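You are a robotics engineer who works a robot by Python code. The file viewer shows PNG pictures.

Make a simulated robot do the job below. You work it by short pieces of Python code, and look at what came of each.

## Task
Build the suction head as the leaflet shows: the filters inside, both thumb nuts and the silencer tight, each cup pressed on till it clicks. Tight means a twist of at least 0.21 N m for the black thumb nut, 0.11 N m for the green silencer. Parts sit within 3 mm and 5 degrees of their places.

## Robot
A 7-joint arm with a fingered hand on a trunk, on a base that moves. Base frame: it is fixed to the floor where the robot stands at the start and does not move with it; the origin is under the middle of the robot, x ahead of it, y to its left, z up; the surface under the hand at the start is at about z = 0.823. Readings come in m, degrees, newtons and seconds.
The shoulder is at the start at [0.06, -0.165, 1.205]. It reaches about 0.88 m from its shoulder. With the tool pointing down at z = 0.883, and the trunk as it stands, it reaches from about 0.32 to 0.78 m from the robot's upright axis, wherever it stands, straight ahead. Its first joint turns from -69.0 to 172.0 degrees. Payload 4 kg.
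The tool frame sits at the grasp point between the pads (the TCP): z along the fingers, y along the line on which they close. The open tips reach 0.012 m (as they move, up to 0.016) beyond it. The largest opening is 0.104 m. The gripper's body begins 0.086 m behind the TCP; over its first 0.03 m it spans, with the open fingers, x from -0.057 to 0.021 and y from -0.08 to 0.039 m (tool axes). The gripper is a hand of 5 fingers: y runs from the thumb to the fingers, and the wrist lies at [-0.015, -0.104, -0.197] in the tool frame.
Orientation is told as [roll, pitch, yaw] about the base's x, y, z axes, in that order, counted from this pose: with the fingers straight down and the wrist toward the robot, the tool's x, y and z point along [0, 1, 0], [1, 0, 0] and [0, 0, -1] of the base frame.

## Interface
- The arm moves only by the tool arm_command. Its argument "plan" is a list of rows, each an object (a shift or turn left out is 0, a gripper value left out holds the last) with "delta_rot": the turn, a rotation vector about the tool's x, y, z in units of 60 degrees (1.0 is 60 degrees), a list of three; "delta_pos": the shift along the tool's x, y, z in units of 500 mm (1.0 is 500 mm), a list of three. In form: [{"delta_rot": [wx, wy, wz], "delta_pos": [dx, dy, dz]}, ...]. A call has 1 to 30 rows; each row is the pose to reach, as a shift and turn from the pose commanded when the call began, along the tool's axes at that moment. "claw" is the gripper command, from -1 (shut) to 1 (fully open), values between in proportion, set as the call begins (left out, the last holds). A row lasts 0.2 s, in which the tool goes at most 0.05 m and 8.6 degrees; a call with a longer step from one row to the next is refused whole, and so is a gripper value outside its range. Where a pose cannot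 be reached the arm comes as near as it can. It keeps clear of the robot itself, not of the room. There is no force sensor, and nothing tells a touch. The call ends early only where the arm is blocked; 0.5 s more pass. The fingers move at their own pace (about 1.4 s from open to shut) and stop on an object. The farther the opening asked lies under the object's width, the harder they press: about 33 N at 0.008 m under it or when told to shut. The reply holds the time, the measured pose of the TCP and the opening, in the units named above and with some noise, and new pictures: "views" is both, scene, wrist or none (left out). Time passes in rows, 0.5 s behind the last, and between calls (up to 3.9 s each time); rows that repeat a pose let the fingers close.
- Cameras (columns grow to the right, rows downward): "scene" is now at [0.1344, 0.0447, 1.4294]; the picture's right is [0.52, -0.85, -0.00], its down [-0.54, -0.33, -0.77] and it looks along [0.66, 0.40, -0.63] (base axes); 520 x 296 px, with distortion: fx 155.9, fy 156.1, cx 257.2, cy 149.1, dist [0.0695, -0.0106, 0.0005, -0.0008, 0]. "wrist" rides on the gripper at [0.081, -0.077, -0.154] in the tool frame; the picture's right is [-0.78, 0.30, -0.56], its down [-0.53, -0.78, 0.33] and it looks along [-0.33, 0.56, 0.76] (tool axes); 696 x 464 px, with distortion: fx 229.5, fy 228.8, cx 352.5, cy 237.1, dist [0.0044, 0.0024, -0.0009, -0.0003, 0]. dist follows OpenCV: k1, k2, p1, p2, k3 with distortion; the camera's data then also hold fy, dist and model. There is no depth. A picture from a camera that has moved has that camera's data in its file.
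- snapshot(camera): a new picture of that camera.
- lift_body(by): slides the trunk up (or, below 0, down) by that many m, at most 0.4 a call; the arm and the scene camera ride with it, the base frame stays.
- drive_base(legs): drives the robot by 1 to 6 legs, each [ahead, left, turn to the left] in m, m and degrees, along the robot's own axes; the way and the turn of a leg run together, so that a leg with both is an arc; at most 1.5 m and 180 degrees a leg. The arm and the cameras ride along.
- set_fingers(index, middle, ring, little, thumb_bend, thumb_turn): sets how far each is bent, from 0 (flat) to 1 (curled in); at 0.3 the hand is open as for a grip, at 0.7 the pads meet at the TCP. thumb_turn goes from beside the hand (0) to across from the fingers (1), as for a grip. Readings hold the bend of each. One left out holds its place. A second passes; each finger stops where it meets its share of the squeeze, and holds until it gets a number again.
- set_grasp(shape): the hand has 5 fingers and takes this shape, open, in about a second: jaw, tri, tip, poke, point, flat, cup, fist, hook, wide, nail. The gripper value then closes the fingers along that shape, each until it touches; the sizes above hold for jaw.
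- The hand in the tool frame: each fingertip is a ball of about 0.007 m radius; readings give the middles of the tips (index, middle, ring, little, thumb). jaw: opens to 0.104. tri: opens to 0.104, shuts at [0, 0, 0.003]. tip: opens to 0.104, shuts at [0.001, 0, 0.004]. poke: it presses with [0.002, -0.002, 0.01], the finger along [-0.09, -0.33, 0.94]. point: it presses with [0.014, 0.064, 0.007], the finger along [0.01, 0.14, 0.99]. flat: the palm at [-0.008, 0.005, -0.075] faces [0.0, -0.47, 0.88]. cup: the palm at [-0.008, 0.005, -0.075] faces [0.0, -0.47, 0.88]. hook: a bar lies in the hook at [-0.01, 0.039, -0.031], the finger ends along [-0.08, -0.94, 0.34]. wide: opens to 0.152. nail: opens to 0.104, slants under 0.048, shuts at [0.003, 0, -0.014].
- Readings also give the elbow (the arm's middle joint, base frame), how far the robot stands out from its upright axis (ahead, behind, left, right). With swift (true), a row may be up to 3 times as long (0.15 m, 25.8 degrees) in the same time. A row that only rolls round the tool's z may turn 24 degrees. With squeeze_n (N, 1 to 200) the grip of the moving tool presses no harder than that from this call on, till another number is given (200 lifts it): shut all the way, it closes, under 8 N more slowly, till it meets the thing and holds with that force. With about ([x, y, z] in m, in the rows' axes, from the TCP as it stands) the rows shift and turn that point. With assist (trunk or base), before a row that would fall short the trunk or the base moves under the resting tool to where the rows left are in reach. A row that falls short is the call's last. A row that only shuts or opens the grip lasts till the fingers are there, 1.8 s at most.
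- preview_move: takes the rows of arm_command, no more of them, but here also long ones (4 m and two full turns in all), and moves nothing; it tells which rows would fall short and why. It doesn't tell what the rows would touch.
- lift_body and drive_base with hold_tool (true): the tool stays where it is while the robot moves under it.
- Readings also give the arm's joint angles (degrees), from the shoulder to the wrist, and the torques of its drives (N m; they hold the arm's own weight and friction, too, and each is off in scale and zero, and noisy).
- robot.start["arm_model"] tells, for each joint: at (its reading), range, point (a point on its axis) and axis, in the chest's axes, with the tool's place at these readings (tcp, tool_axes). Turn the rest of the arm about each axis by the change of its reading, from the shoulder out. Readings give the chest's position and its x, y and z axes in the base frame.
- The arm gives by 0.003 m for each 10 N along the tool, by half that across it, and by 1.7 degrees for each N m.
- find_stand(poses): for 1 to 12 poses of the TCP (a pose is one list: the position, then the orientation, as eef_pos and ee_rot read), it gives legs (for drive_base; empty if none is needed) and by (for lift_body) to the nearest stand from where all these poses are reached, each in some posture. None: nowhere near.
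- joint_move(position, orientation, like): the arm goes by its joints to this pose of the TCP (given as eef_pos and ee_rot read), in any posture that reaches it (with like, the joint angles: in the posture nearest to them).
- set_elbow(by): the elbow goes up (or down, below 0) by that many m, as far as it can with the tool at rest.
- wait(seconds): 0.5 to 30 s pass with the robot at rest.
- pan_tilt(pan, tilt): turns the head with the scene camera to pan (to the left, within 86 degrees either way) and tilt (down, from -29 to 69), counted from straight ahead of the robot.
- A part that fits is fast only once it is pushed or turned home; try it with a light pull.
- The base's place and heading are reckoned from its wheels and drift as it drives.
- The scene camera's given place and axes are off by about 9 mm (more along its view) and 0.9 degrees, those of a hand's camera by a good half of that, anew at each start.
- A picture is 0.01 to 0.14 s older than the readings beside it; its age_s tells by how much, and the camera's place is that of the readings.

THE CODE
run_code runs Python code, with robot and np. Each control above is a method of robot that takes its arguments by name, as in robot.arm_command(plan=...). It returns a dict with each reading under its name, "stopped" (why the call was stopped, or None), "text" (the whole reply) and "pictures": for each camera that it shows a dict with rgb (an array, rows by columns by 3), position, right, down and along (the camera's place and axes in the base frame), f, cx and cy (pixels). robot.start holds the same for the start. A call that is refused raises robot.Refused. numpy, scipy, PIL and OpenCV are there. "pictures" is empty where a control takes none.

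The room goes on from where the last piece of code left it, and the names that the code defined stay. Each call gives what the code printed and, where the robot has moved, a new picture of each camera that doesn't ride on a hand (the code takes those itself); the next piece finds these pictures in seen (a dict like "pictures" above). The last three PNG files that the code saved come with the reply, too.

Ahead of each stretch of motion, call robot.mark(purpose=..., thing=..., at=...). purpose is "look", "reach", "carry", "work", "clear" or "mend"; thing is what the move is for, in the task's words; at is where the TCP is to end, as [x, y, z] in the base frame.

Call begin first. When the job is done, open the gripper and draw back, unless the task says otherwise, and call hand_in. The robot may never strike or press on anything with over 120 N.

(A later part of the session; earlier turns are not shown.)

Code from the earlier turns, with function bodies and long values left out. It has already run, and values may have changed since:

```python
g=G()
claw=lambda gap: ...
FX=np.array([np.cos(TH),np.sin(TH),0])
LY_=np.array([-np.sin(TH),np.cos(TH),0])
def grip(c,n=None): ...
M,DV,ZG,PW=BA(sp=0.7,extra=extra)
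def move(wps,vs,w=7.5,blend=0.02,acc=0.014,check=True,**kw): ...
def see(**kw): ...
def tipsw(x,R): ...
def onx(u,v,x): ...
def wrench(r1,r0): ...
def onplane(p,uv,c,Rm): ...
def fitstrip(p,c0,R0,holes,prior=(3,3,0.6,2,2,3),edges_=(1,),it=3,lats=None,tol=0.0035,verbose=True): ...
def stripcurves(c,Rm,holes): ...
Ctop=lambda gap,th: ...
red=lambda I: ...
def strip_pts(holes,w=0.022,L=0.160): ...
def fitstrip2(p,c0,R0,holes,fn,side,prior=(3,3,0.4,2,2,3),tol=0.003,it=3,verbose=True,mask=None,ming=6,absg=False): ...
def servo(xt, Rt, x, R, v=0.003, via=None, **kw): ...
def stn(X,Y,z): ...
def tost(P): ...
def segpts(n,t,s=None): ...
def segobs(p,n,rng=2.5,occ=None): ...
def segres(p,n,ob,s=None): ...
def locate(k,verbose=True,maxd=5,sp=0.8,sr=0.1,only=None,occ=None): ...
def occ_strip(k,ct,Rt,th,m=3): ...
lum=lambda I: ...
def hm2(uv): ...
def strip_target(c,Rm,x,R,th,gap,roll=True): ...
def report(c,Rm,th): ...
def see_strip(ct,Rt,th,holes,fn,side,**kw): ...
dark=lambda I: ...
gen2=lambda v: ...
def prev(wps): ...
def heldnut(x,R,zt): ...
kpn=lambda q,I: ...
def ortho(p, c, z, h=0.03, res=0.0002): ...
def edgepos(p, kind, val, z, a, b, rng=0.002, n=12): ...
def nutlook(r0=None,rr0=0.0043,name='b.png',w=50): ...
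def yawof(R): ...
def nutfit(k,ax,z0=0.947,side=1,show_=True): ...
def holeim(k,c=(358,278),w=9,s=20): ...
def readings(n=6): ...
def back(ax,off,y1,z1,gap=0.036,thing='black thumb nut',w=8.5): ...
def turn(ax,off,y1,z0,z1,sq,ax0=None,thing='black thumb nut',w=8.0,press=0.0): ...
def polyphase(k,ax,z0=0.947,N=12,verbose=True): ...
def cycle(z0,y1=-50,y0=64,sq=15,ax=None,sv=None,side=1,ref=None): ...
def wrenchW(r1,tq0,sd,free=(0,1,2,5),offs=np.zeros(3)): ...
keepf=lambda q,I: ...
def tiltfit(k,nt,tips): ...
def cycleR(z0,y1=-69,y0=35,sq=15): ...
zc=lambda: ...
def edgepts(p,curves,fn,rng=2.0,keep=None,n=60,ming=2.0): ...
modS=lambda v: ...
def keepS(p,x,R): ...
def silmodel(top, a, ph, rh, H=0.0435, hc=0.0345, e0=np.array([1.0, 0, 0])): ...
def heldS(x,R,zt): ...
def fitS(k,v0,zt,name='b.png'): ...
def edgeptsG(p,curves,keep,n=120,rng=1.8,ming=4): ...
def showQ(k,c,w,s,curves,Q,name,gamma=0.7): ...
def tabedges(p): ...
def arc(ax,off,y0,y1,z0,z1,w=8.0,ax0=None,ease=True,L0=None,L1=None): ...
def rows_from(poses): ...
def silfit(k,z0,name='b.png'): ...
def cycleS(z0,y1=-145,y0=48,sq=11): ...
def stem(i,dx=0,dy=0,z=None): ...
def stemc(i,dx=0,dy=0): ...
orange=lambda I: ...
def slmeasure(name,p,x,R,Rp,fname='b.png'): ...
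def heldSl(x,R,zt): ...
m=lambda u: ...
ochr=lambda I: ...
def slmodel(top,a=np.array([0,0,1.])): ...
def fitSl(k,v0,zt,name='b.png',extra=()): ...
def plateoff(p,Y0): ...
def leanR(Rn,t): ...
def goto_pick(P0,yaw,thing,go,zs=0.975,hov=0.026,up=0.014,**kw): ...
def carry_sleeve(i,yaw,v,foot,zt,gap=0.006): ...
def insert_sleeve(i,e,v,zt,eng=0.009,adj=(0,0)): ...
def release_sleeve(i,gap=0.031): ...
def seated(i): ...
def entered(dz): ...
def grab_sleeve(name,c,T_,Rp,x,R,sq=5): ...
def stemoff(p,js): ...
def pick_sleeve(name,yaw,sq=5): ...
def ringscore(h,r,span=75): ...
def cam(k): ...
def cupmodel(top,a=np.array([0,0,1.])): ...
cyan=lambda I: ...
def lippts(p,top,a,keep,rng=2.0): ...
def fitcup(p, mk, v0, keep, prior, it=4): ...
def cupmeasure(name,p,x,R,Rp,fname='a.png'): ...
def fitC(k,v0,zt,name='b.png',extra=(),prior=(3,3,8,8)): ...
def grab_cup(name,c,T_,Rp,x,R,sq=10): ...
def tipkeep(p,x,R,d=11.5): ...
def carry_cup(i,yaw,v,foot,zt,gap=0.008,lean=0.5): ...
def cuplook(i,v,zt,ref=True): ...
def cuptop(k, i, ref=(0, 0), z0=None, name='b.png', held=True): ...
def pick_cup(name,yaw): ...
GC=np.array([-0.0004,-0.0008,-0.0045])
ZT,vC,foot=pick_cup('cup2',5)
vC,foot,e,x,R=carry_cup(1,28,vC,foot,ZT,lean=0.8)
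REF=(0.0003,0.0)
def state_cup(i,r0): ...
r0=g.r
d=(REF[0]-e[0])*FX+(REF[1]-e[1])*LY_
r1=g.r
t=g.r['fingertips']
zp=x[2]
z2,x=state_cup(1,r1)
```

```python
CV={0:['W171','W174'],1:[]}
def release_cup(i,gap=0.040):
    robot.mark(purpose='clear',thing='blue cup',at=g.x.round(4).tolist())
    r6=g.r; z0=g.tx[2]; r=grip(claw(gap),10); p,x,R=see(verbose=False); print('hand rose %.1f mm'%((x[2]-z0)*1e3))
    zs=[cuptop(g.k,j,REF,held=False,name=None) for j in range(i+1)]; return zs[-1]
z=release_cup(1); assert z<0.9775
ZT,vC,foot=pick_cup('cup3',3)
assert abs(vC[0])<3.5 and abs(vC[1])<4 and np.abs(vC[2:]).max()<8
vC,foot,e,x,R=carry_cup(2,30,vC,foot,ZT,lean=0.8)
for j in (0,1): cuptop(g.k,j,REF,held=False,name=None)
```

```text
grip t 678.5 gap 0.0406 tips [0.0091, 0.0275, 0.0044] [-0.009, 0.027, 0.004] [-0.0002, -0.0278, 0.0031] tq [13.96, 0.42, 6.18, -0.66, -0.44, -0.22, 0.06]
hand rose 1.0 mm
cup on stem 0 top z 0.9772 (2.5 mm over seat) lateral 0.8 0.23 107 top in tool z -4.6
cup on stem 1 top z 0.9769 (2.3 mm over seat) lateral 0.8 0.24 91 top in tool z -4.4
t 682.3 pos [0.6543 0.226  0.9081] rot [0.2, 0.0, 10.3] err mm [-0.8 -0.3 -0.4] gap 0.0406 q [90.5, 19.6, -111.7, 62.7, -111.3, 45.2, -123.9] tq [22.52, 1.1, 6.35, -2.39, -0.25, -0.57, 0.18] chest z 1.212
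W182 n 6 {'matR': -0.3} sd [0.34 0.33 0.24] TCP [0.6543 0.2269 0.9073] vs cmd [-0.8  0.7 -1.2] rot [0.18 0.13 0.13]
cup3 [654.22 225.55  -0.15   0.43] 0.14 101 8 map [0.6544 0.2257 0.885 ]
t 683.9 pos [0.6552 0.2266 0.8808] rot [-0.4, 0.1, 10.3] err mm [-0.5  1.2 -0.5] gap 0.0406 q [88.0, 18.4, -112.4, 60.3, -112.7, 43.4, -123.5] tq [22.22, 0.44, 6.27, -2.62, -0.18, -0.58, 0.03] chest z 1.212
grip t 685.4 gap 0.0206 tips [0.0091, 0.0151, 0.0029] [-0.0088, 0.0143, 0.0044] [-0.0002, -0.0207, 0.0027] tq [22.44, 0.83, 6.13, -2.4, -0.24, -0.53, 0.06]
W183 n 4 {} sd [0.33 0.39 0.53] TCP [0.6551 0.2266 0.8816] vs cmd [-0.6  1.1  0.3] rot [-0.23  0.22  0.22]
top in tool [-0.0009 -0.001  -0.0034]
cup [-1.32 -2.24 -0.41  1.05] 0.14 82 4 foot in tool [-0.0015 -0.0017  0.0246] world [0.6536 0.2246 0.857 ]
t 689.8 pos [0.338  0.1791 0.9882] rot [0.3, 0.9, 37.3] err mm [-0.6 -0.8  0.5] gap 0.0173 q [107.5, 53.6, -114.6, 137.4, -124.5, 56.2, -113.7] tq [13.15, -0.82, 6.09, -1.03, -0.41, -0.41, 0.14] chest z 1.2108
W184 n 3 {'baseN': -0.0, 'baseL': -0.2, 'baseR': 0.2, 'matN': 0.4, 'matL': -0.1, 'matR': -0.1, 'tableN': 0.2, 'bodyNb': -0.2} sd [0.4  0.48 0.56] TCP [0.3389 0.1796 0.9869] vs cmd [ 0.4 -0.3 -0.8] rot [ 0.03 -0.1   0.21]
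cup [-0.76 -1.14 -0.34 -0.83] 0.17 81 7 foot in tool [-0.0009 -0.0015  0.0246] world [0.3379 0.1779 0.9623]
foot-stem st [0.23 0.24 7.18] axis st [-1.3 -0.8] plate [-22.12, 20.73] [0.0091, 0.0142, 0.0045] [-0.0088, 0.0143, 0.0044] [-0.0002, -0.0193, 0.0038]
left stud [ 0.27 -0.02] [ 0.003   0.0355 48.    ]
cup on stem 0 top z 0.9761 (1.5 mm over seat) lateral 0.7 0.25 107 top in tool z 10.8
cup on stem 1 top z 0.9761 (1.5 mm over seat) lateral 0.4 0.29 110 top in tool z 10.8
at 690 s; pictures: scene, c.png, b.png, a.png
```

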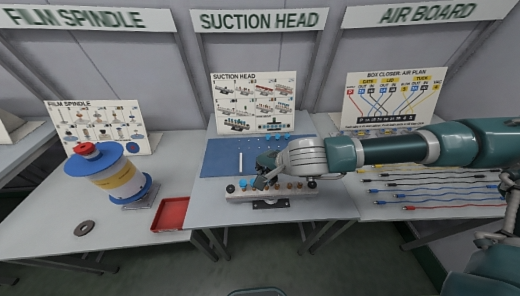

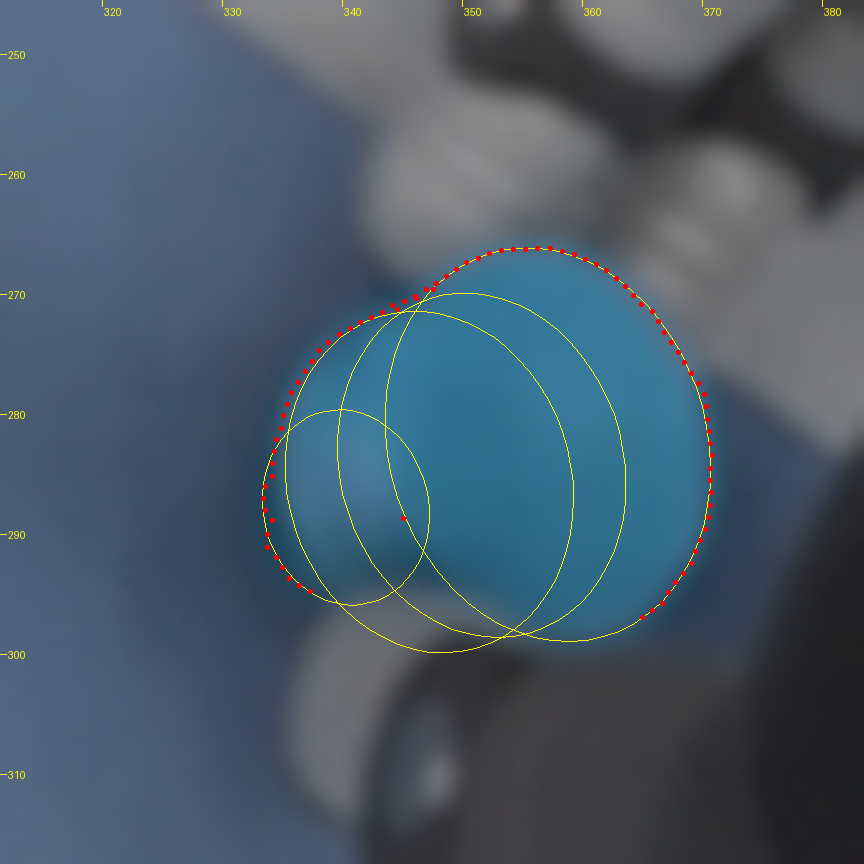

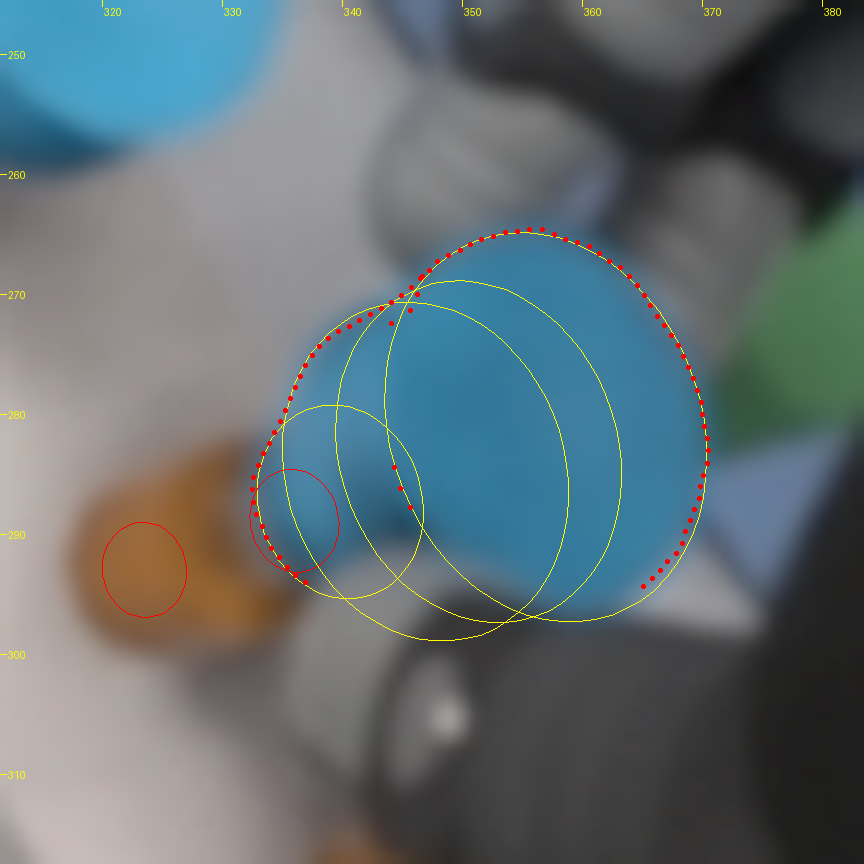

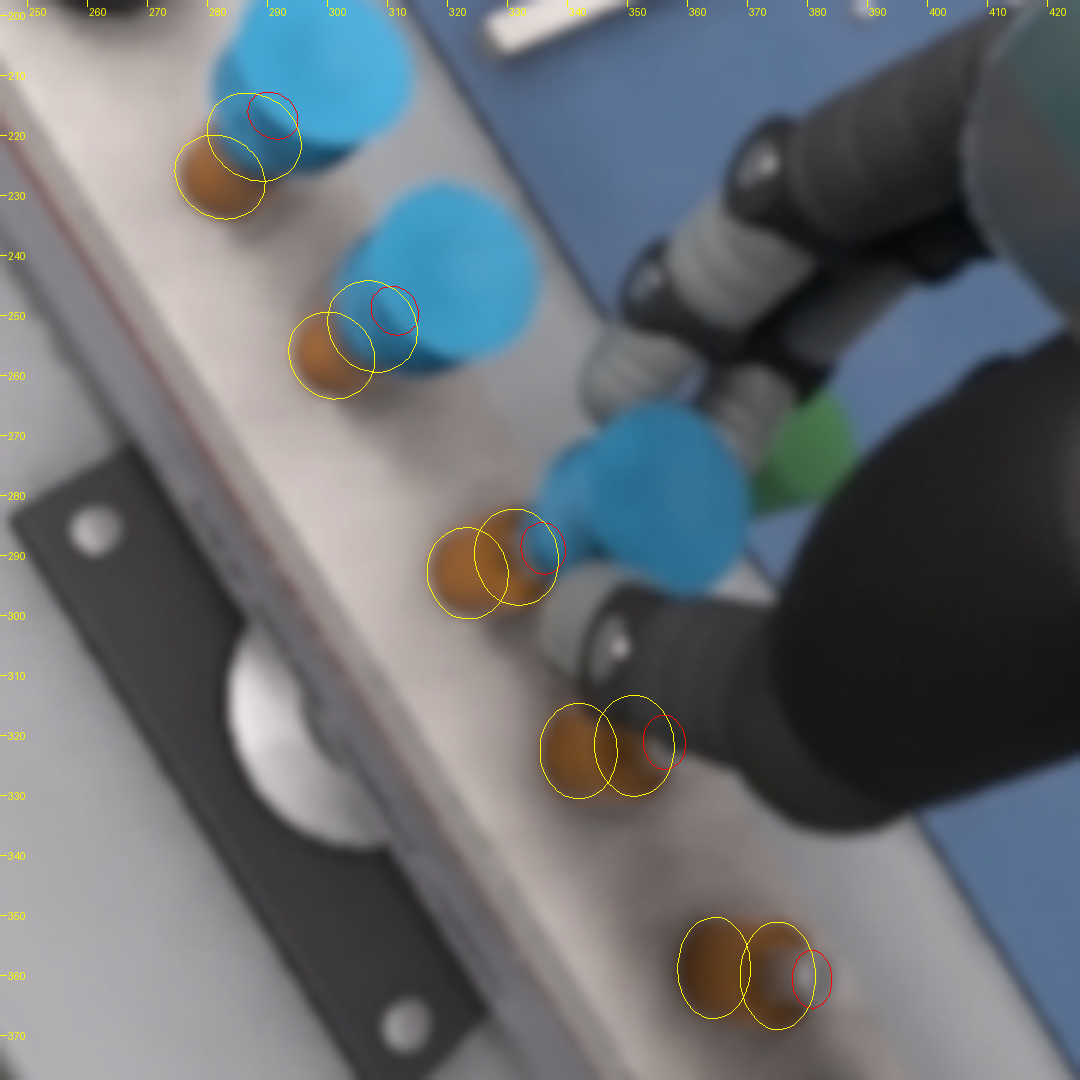

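```python
def seat_cup(i,e,x,over=0.0055,sq=15):
    r0=g.r; d=(REF[0]-e[0])*FX+(REF[1]-e[1])*LY_
    r=move([(g.x+d+[0,0,-(e[2]-0.002)],g.R),(g.x+d+[0,0,-(e[2]+0.0035)],g.R)],[0.003,0.002],blend=0.0005,acc=0.002)
    z,x=state_cup(i,r0); r1=g.r; t=g.r['fingertips']
    assert z<0.9822 and wrench(r1,r0)[2]<5, 'not entered'
    robot.mark(purpose='work',thing='blue cup',at=(g.x+[0,0,-(z-0.9765)]).round(4).tolist())
    move([(g.x+[0,0,-(z-0.9765)-over],g.R)],[0.0015],acc=0.0015,squeeze_n=sq); z,x=state_cup(i,r1)
    return z,x,r1
z,x,r1=seat_cup(2,e,x,over=0.0095,sq=24)
for j in (0,1): cuptop(g.k,j,REF,held=False,name=None)
```

```text
t 691.5 pos [0.3384 0.1794 0.9772] rot [0.2, 0.9, 37.2] err mm [-0.3 -0.3  0.1] gap 0.0156 q [105.8, 53.4, -115.1, 137.3, -126.9, 55.9, -112.9] tq [13.39, -0.51, 5.92, 0.48, -0.17, -0.58, 0.15] chest z 1.2108
cup on stem 2 top z 0.9807 (6.0 mm over seat) lateral -0.2 0.19 50 top in tool z -3.8
   cmd z 0.9771 TCP 0.9769 dz -0.2 read 0.1 F [ 4.54  2.7  -2.04] span 29.4
t 694.1 pos [0.3386 0.1798 0.9706] rot [0.0, 0.4, 37.3] err mm [-0.1  0.1  7.2] gap 0.0125 q [104.4, 53.3, -115.2, 136.9, -129.0, 55.8, -112.2] tq [6.63, -1.97, 0.3, 0.17, 1.0, -0.59, 0.01] chest z 1.2107
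cup on stem 2 top z 0.9768 (2.1 mm over seat) lateral -0.5 0.16 51 top in tool z -6.5
   cmd z 0.9634 TCP 0.9704 dz 7.0 read 7.2 F [-3.14 -3.5  19.79] span 27.9
cup on stem 0 top z 0.9767 (2.0 mm over seat) lateral 0.4 0.21 106 top in tool z -6.4
cup on stem 1 top z 0.9768 (2.1 mm over seat) lateral 0.2 0.29 110 top in tool z -6.5
at 694 s; pictures: scene, b.png
```

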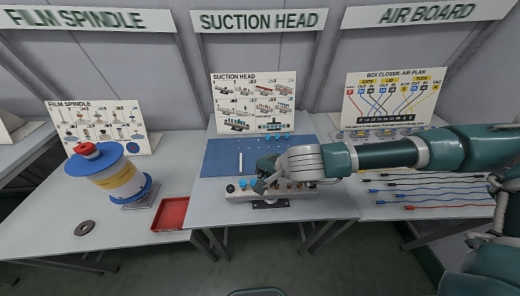

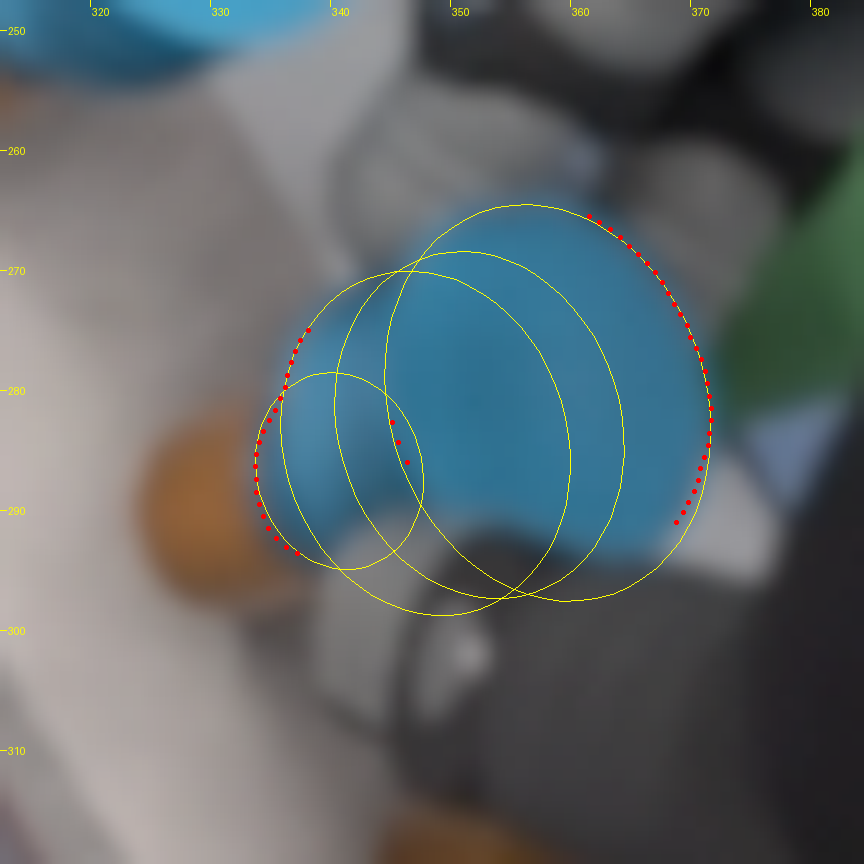

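```python
robot.mark(purpose='work',thing='blue cup',at=[float(g.x[0]),float(g.x[1]),float(x[2]+0.0022)])
move([(np.r_[g.x[:2],x[2]+0.0022],g.R)],[0.002],acc=0.002,squeeze_n=15); z,x2=state_cup(2,r1)
```

```text
t 695.3 pos [0.3381 0.1798 0.9717] rot [0.2, 0.9, 37.3] err mm [-0.6  0.1 -0.9] gap 0.0129 q [104.8, 53.5, -115.0, 137.1, -127.9, 55.9, -112.7] tq [12.28, -0.35, 6.14, 0.7, -0.12, -0.62, 0.13] chest z 1.2099
cup on stem 2 top z 0.9768 (2.1 mm over seat) lateral -0.0 0.32 52 top in tool z -5.2
   cmd z 0.9726 TCP 0.9716 dz -1.0 read -0.9 F [ 0.81 -0.25  2.36] span 29.1
at 695 s; pictures: scene, b.png
```

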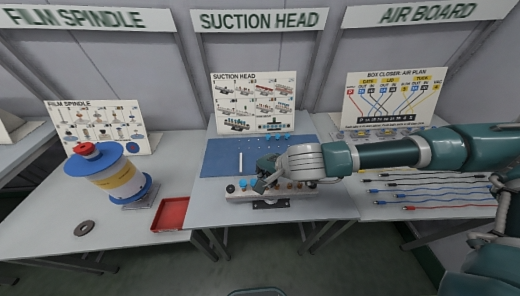

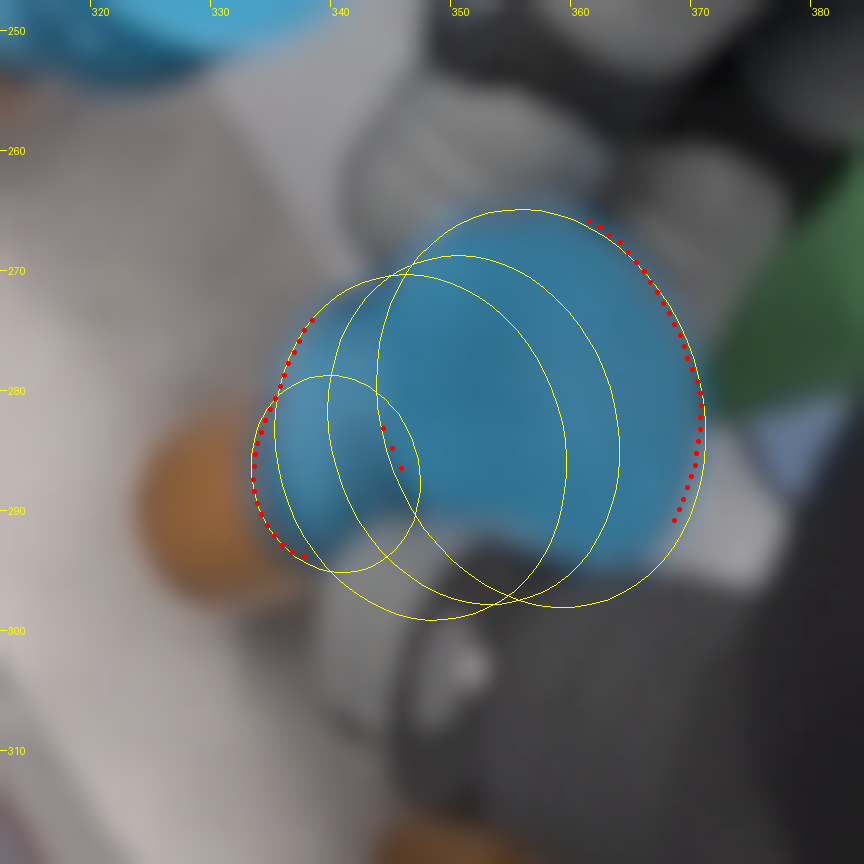

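```python
for _ in range(4):
    k=robot.snapshot(camera='wrist'); print(wrench(k,r1)[:3] if 'joint torques' in k else list(k.keys()), k.get('eef_pos'))
print(r1['joint torques'],r1['eef_pos'],g.r['joint torques'])
```

```text
['stopped', 'text', 'taken', 'pictures'] None
['stopped', 'text', 'taken', 'pictures'] None
['stopped', 'text', 'taken', 'pictures'] None
['stopped', 'text', 'taken', 'pictures'] None
[13.39, -0.51, 5.92, 0.48, -0.17, -0.58, 0.15] [0.3384, 0.1794, 0.9772] [12.28, -0.35, 6.14, 0.7, -0.12, -0.62, 0.13]
at 695 s; pictures: none, as the robot has not moved
```

```python
move([(g.x+[0,0,0.0010],g.R)],[0.002],acc=0.002); z,x2=state_cup(2,r1)
```

```text
t 695.8 pos [0.338  0.1797 0.9718] rot [0.2, 0.9, 37.2] err mm [-0.7 -0.  -1.8] gap 0.0129 q [104.8, 53.4, -115.0, 137.2, -128.0, 56.0, -112.5] tq [12.86, -1.34, 6.37, 1.5, 0.03, -0.86, 0.23] chest z 1.21
cup on stem 2 top z 0.9770 (2.3 mm over seat) lateral 0.2 0.27 52 top in tool z -5.0
   cmd z 0.9736 TCP 0.9720 dz -1.5 read -1.8 F [ 2.05 -3.26  0.29] span 29.1
at 696 s; pictures: scene, b.png
```

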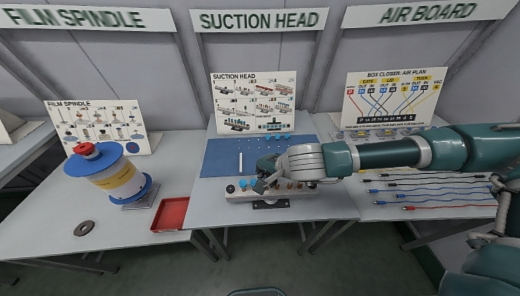

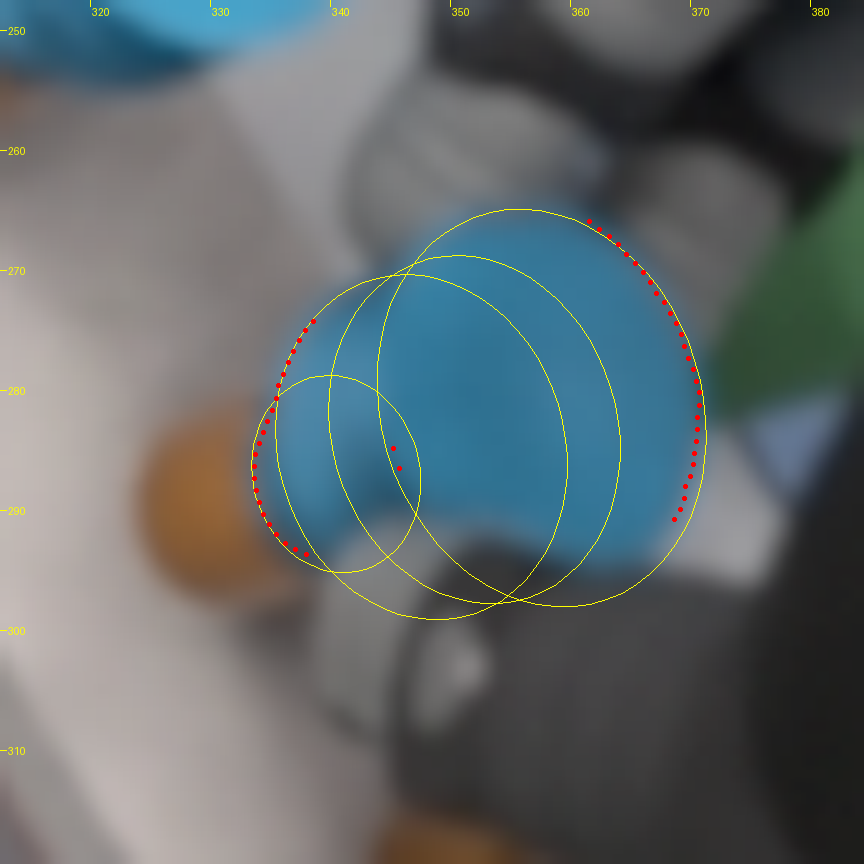

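```python
r6=g.r; release_cup(2); print(wrench(r6,g.r)[:3], g.r['eef_pos'], g.x)
from PIL import Image
p=cam(g.k); Image.fromarray(p['rgb']).resize((1392,928),Image.BICUBIC).save('a.png')
```

```text
grip t 697.4 gap 0.0401 tips [0.0089, 0.0265, 0.0044] [-0.0092, 0.0267, 0.0043] [-0.0003, -0.0283, 0.0038] tq [13.05, -0.15, 6.19, -1.02, -0.36, -0.41, 0.07]
hand rose 1.3 mm
cup on stem 0 top z 0.9768 (2.2 mm over seat) lateral 0.4 0.24 108 top in tool z -3.5
cup on stem 1 top z 0.9769 (2.2 mm over seat) lateral 0.1 0.22 110 top in tool z -3.6
cup on stem 2 top z 0.9770 (2.3 mm over seat) lateral -0.2 0.3 110 top in tool z -3.7
[ 6.19 -3.19 -1.41] [0.3383, 0.179, 0.9736] [0.3387 0.1797 0.9736]
at 697 s; pictures: scene, a.png
```

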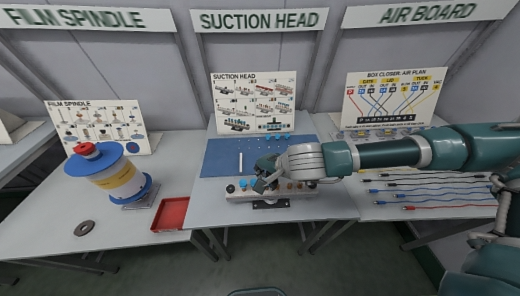

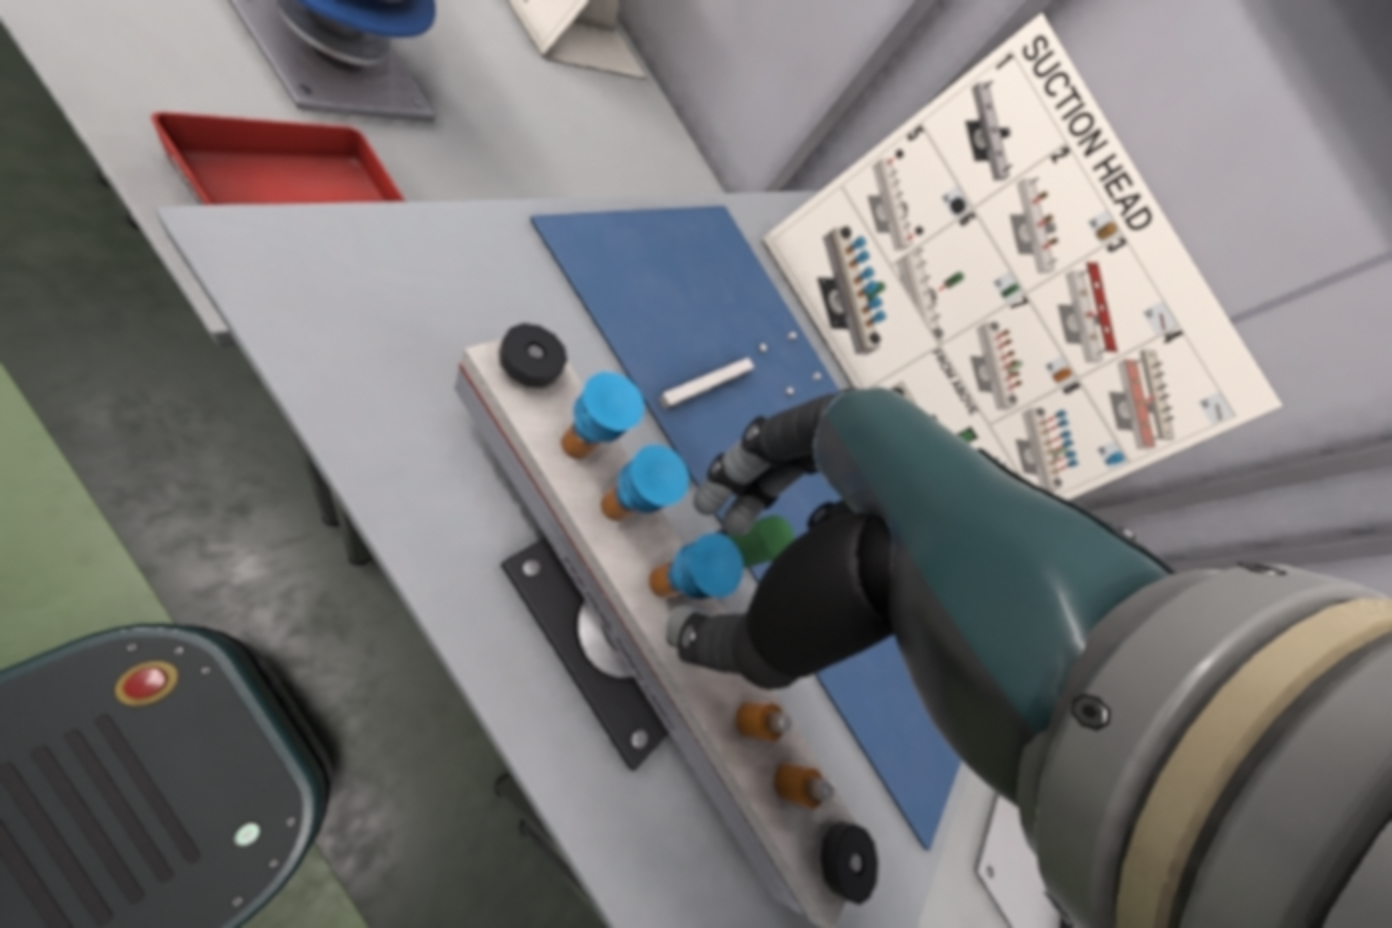

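```python
ZT,vC,foot=pick_cup('cup4',2)
print(ZT,vC,foot)
```

```text
t 701.2 pos [0.6614 0.1775 0.909 ] rot [-0.1, 0.0, 9.3] err mm [0.1 0.8 0.5] gap 0.0399 q [91.6, 25.1, -112.8, 64.8, -109.8, 43.6, -126.7] tq [22.81, 1.17, 6.66, -2.06, -0.22, -0.59, 0.08] chest z 1.209
W190 n 7 {'matR': -0.1} sd [0.37 0.32 0.35] TCP [0.6611 0.1773 0.9076] vs cmd [-0.2  0.6 -0.9] rot [-0.    0.15  0.03]
cup4 [660.53 176.14   0.05   0.23] 0.13 101 6 map [0.6605 0.1762 0.885 ]
t 703.7 pos [0.6609 0.176  0.8822] rot [0.0, 0.0, 9.2] err mm [-0.6 -0.1  1.1] gap 0.0399 q [89.0, 24.4, -113.4, 63.1, -111.6, 41.4, -125.5] tq [22.94, 1.59, 6.28, -2.46, -0.18, -0.53, 0.06] chest z 1.209
grip t 705.2 gap 0.0196 tips [0.0094, 0.0162, 0.0046] [-0.0097, 0.0163, 0.0045] [0.0013, -0.0186, 0.0026] tq [22.14, 1.15, 6.22, -2.17, -0.25, -0.5, 0.14]
W191 n 5 {'matR': -0.2} sd [0.33 0.36 0.34] TCP [0.6608 0.1766 0.8803] vs cmd [-0.6  0.5 -0.8] rot [0.05 0.29 0.05]
top in tool [-0.0004 -0.0004 -0.0047]
cup [-0.24 -0.87 -2.11 -0.45] 0.14 81 2 foot in tool [-0.0013 -0.0011  0.0233] world [0.6599 0.1752 0.857 ]
-0.004734161092516142 [-0.2411 -0.8714 -2.1097 -0.4521] [-0.0013 -0.0011  0.0233]
at 705 s; pictures: scene, a.png, c.png
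```

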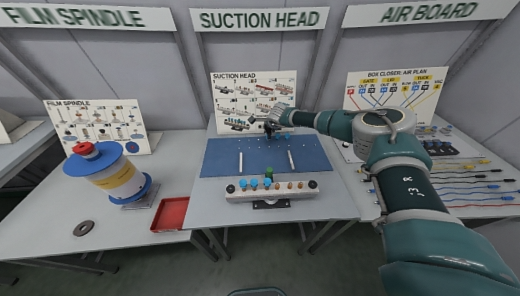

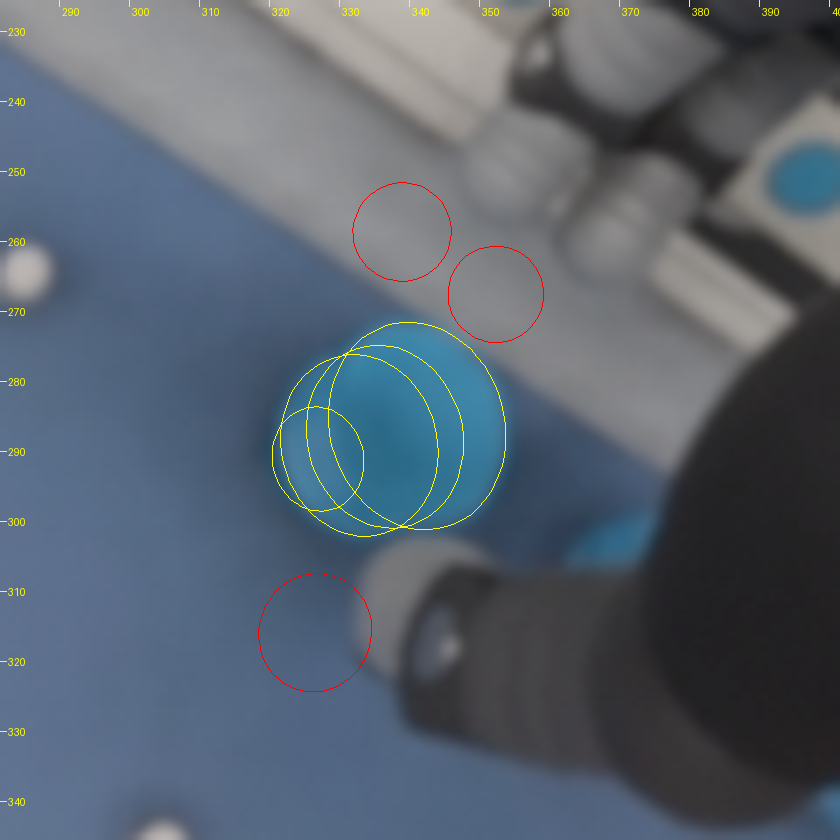

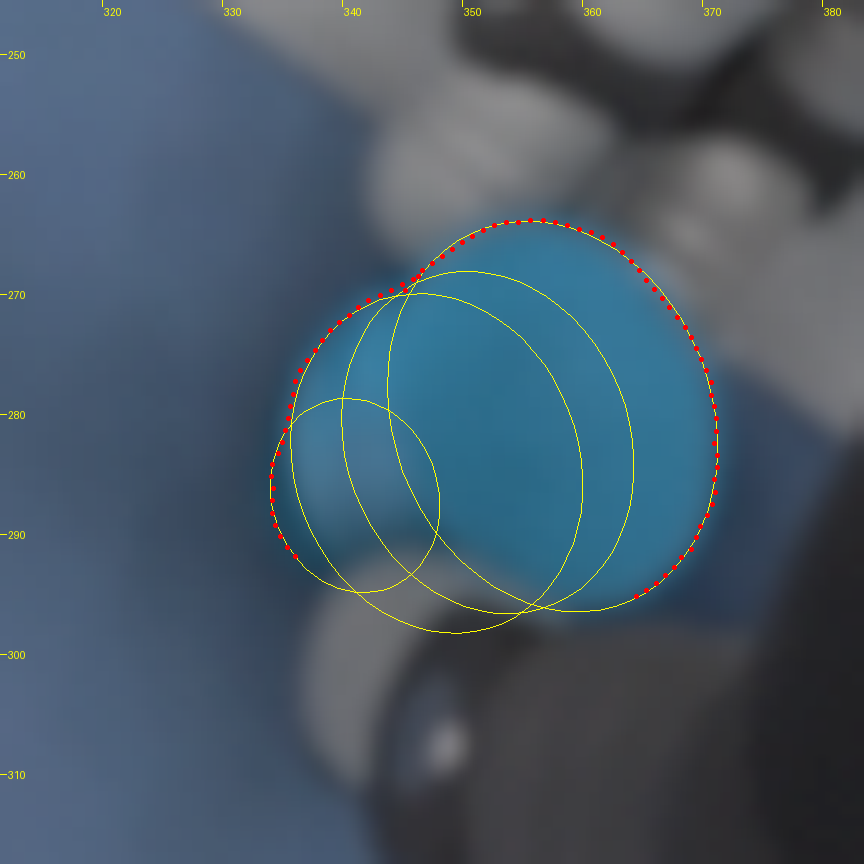

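```python
assert abs(vC[0])<3.5 and abs(vC[1])<4 and np.abs(vC[2:]).max()<8
vC,foot,e,x,R=carry_cup(3,30,vC,foot,ZT,lean=0.8)
print(REF)
```

```text
t 709.6 pos [0.3422 0.1425 0.9866] rot [1.7, 0.0, 37.2] err mm [-0.4 -0.4  0.1] gap 0.0184 q [108.2, 63.2, -115.8, 138.2, -122.0, 52.4, -122.5] tq [11.25, -1.53, 5.89, -0.76, -0.37, -0.63, 0.08] chest z 1.2093
W192 n 4 {'baseN': 0.0, 'baseL': -0.2, 'baseR': 0.1, 'tabR': -0.7, 'matN': 0.4, 'matL': 0.1, 'matR': -0.0, 'tableN': 0.0, 'bodyNb': -0.2} sd [0.39 0.45 0.48] TCP [0.3423 0.143  0.9868] vs cmd [-0.3  0.1  0.3] rot [-0.2   0.33  0.03]
cup [-0.28 -0.21 -0.01 -0.36] 0.17 81 4 foot in tool [-0.0003 -0.0004  0.0233] world [0.3417 0.1431 0.9635]
foot-stem st [-0.34  1.24  8.33] axis st [-1.2  1.3] plate [-22.11, 21.32] [0.0083, 0.0154, 0.0036] [-0.0088, 0.0152, 0.004] [0.0005, -0.0176, 0.0035]
left stud [0.28 0.51] [ 0.003   0.0423 48.    ]
(0.0003, 0.0)
at 710 s; pictures: scene, b.png, a.png
```

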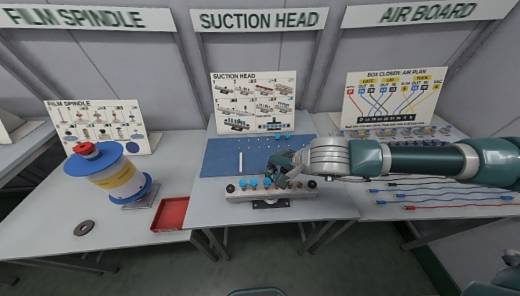

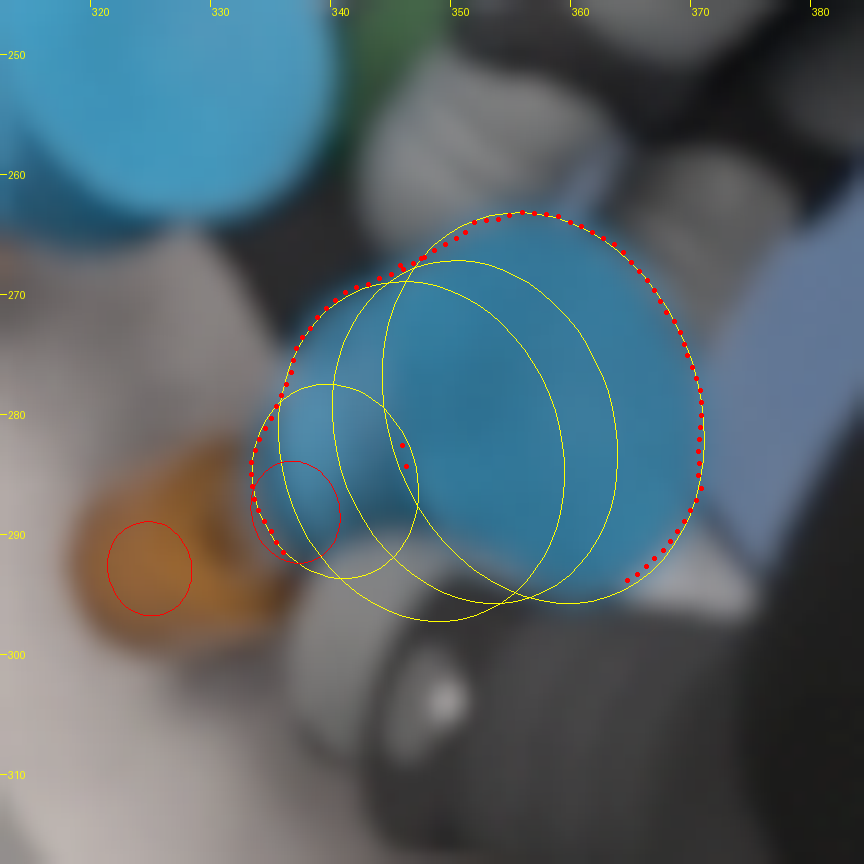

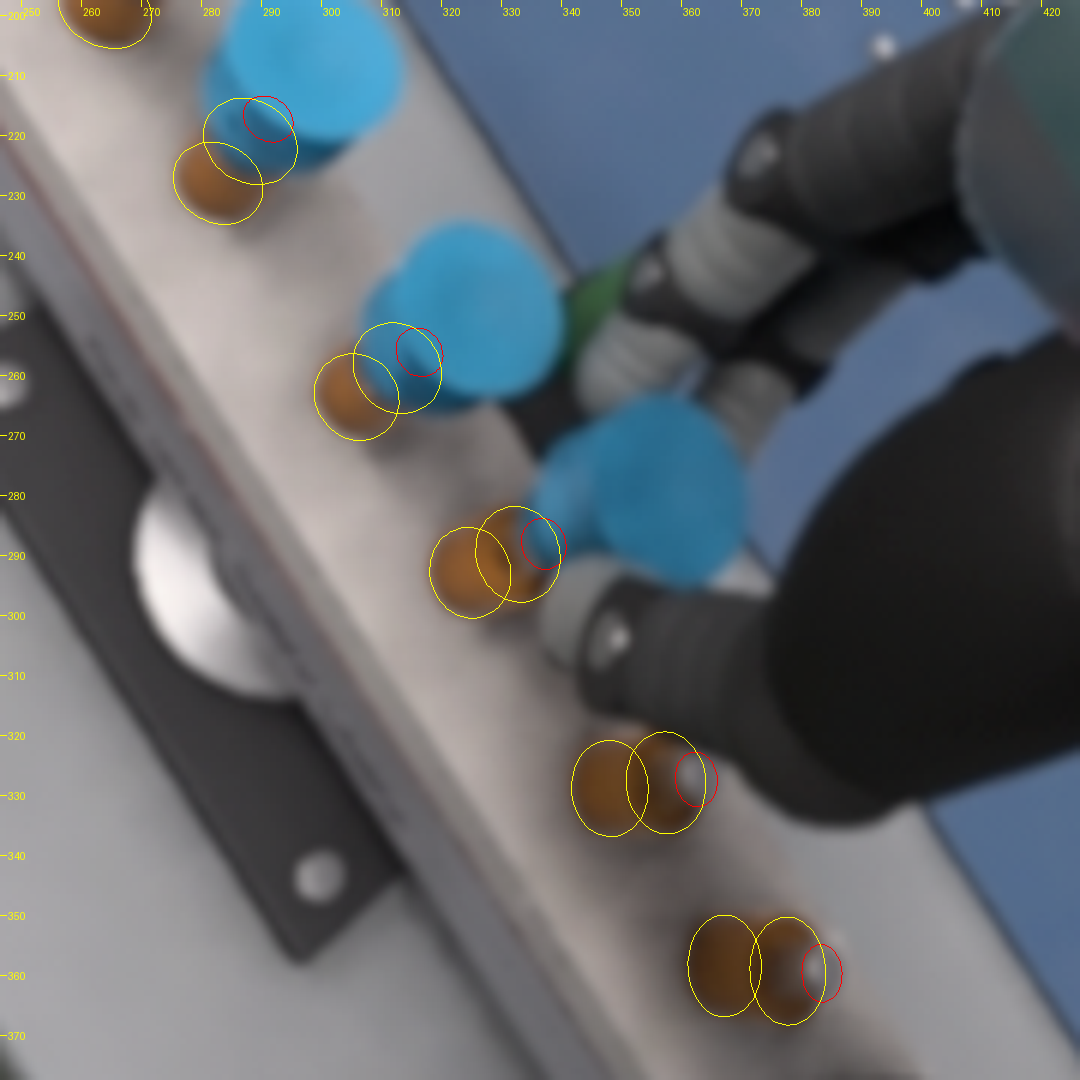

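```python
REF=(0.0003,0.0003)
z,x,r1=seat_cup(3,e,x,over=0.0065,sq=18)
```

```text
t 711.4 pos [0.3426 0.1415 0.9754] rot [1.4, -0.5, 37.1] err mm [-0.8 -0.6  0.8] gap 0.0155 q [106.2, 63.4, -116.3, 138.2, -125.4, 51.8, -121.4] tq [10.68, -1.57, 5.72, 0.33, 0.0, -0.7, 0.23] chest z 1.2093
cup on stem 3 top z 0.9811 (6.4 mm over seat) lateral -0.2 0.42 52 top in tool z -5.7
   cmd z 0.9746 TCP 0.9754 dz 0.7 read 0.8 F [ 3.13 -0.47  0.04] span 27.8
t 713.4 pos [0.3415 0.1428 0.9681] rot [1.4, -0.7, 37.1] err mm [-1.9  0.7  4.5] gap 0.0143 q [104.8, 63.2, -116.5, 137.9, -127.2, 51.2, -120.7] tq [7.24, -2.16, 2.29, -1.0, 0.16, -0.1, 0.04] chest z 1.2094
cup on stem 3 top z 0.9767 (2.0 mm over seat) lateral -1.2 0.26 50 top in tool z -7.1
   cmd z 0.9636 TCP 0.9696 dz 6.1 read 4.5 F [-3.94 -1.6  12.21] span 25.4
at 713 s; pictures: scene, b.png
```

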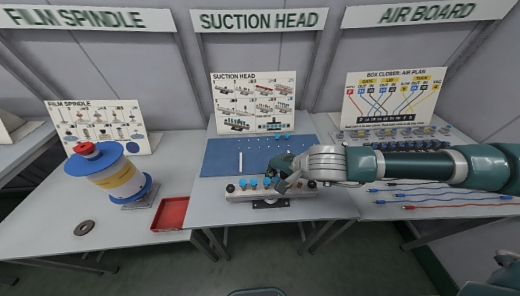

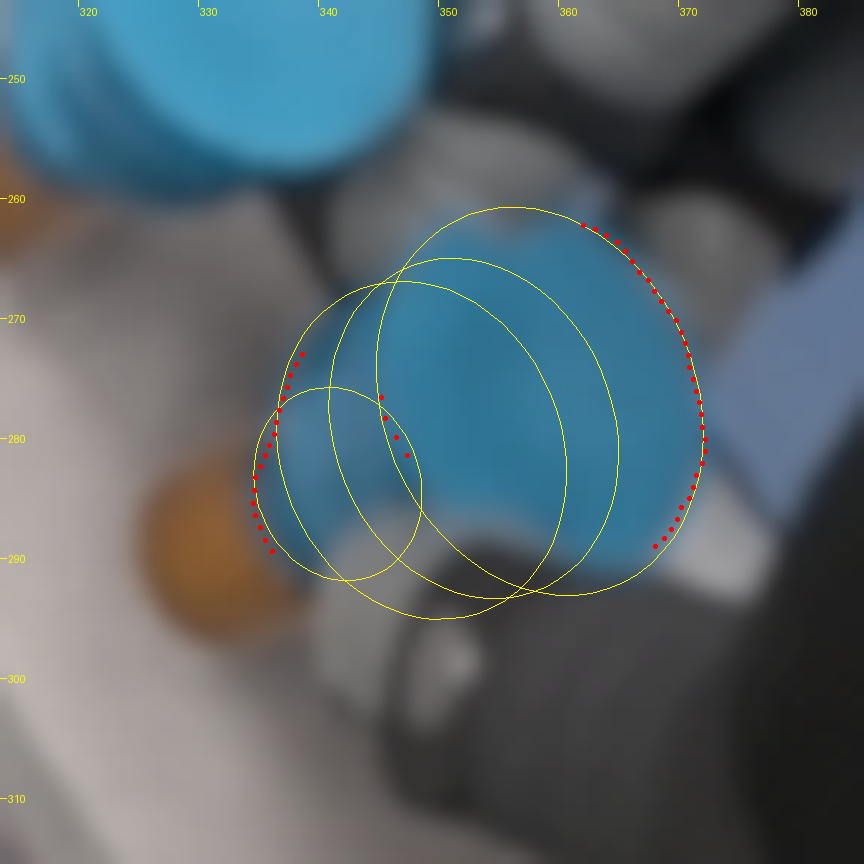

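```python
move([(np.r_[g.x[:2],x[2]+0.0030],g.R)],[0.002],acc=0.002,squeeze_n=15); z,x2=state_cup(3,r1)
```

```text
t 714.9 pos [0.3419 0.1434 0.9721] rot [1.6, -0.2, 37.1] err mm [-1.5  1.3 -0.5] gap 0.0138 q [105.2, 63.1, -116.2, 138.0, -126.3, 51.8, -121.0] tq [13.53, -2.17, 7.94, 0.16, -0.46, -1.11, 0.17] chest z 1.2086
cup on stem 3 top z 0.9764 (1.7 mm over seat) lateral -0.2 0.29 50 top in tool z -6.0
   cmd z 0.9726 TCP 0.9704 dz -2.2 read -0.5 F [-1.99 -1.83 -7.45] span 26.3
at 715 s; pictures: scene, b.png
```

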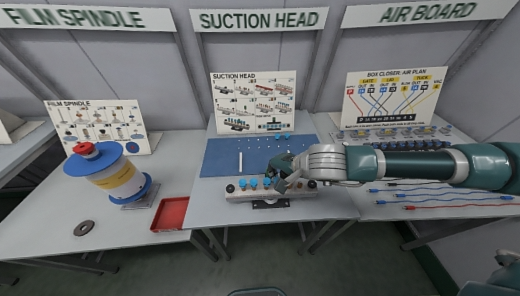

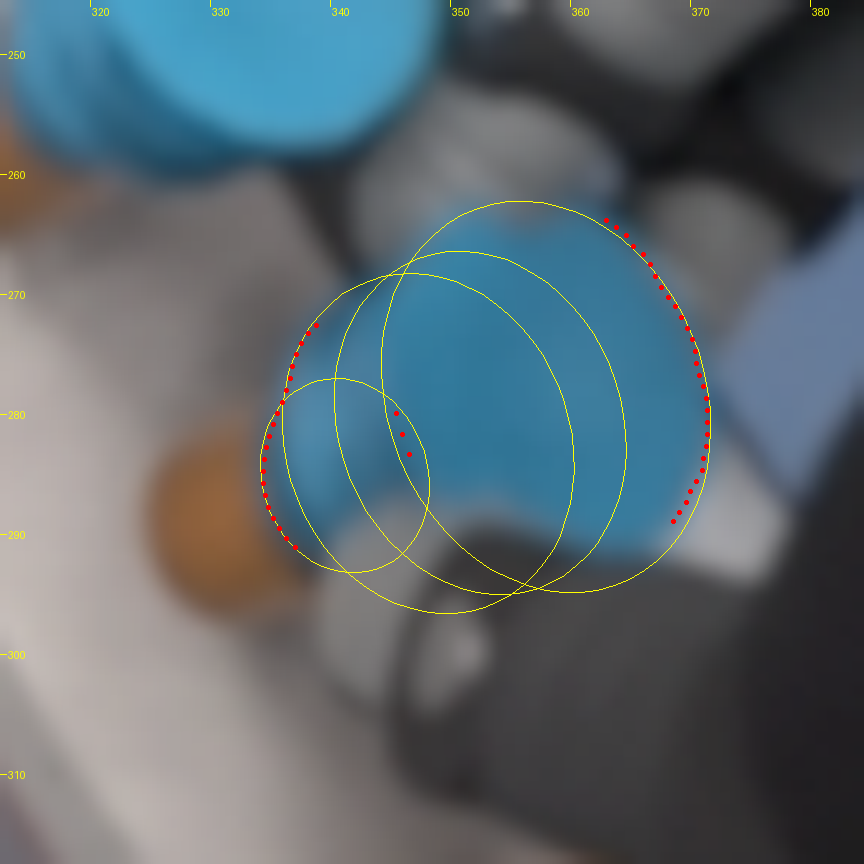

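```python
release_cup(3)
p=cam(g.k); Image.fromarray(p['rgb'][130:430,200:460]).resize((1040,1200),Image.BICUBIC).save('a.png')
```

```text
grip t 716.4 gap 0.0412 tips [0.0079, 0.027, 0.0032] [-0.0096, 0.0275, 0.0038] [0.0003, -0.0277, 0.0027] tq [11.92, -0.58, 6.14, -0.57, -0.27, -0.47, 0.05]
hand rose 2.4 mm
cup on stem 0 top z 0.9763 (1.6 mm over seat) lateral 0.6 0.17 103 top in tool z -3.5
cup on stem 1 top z 0.9766 (2.0 mm over seat) lateral 0.4 0.21 107 top in tool z -3.8
cup on stem 2 top z 0.9769 (2.2 mm over seat) lateral 0.5 0.17 109 top in tool z -4.1
cup on stem 3 top z 0.9765 (1.8 mm over seat) lateral -0.0 0.16 105 top in tool z -3.6
at 716 s; pictures: scene, a.png
```

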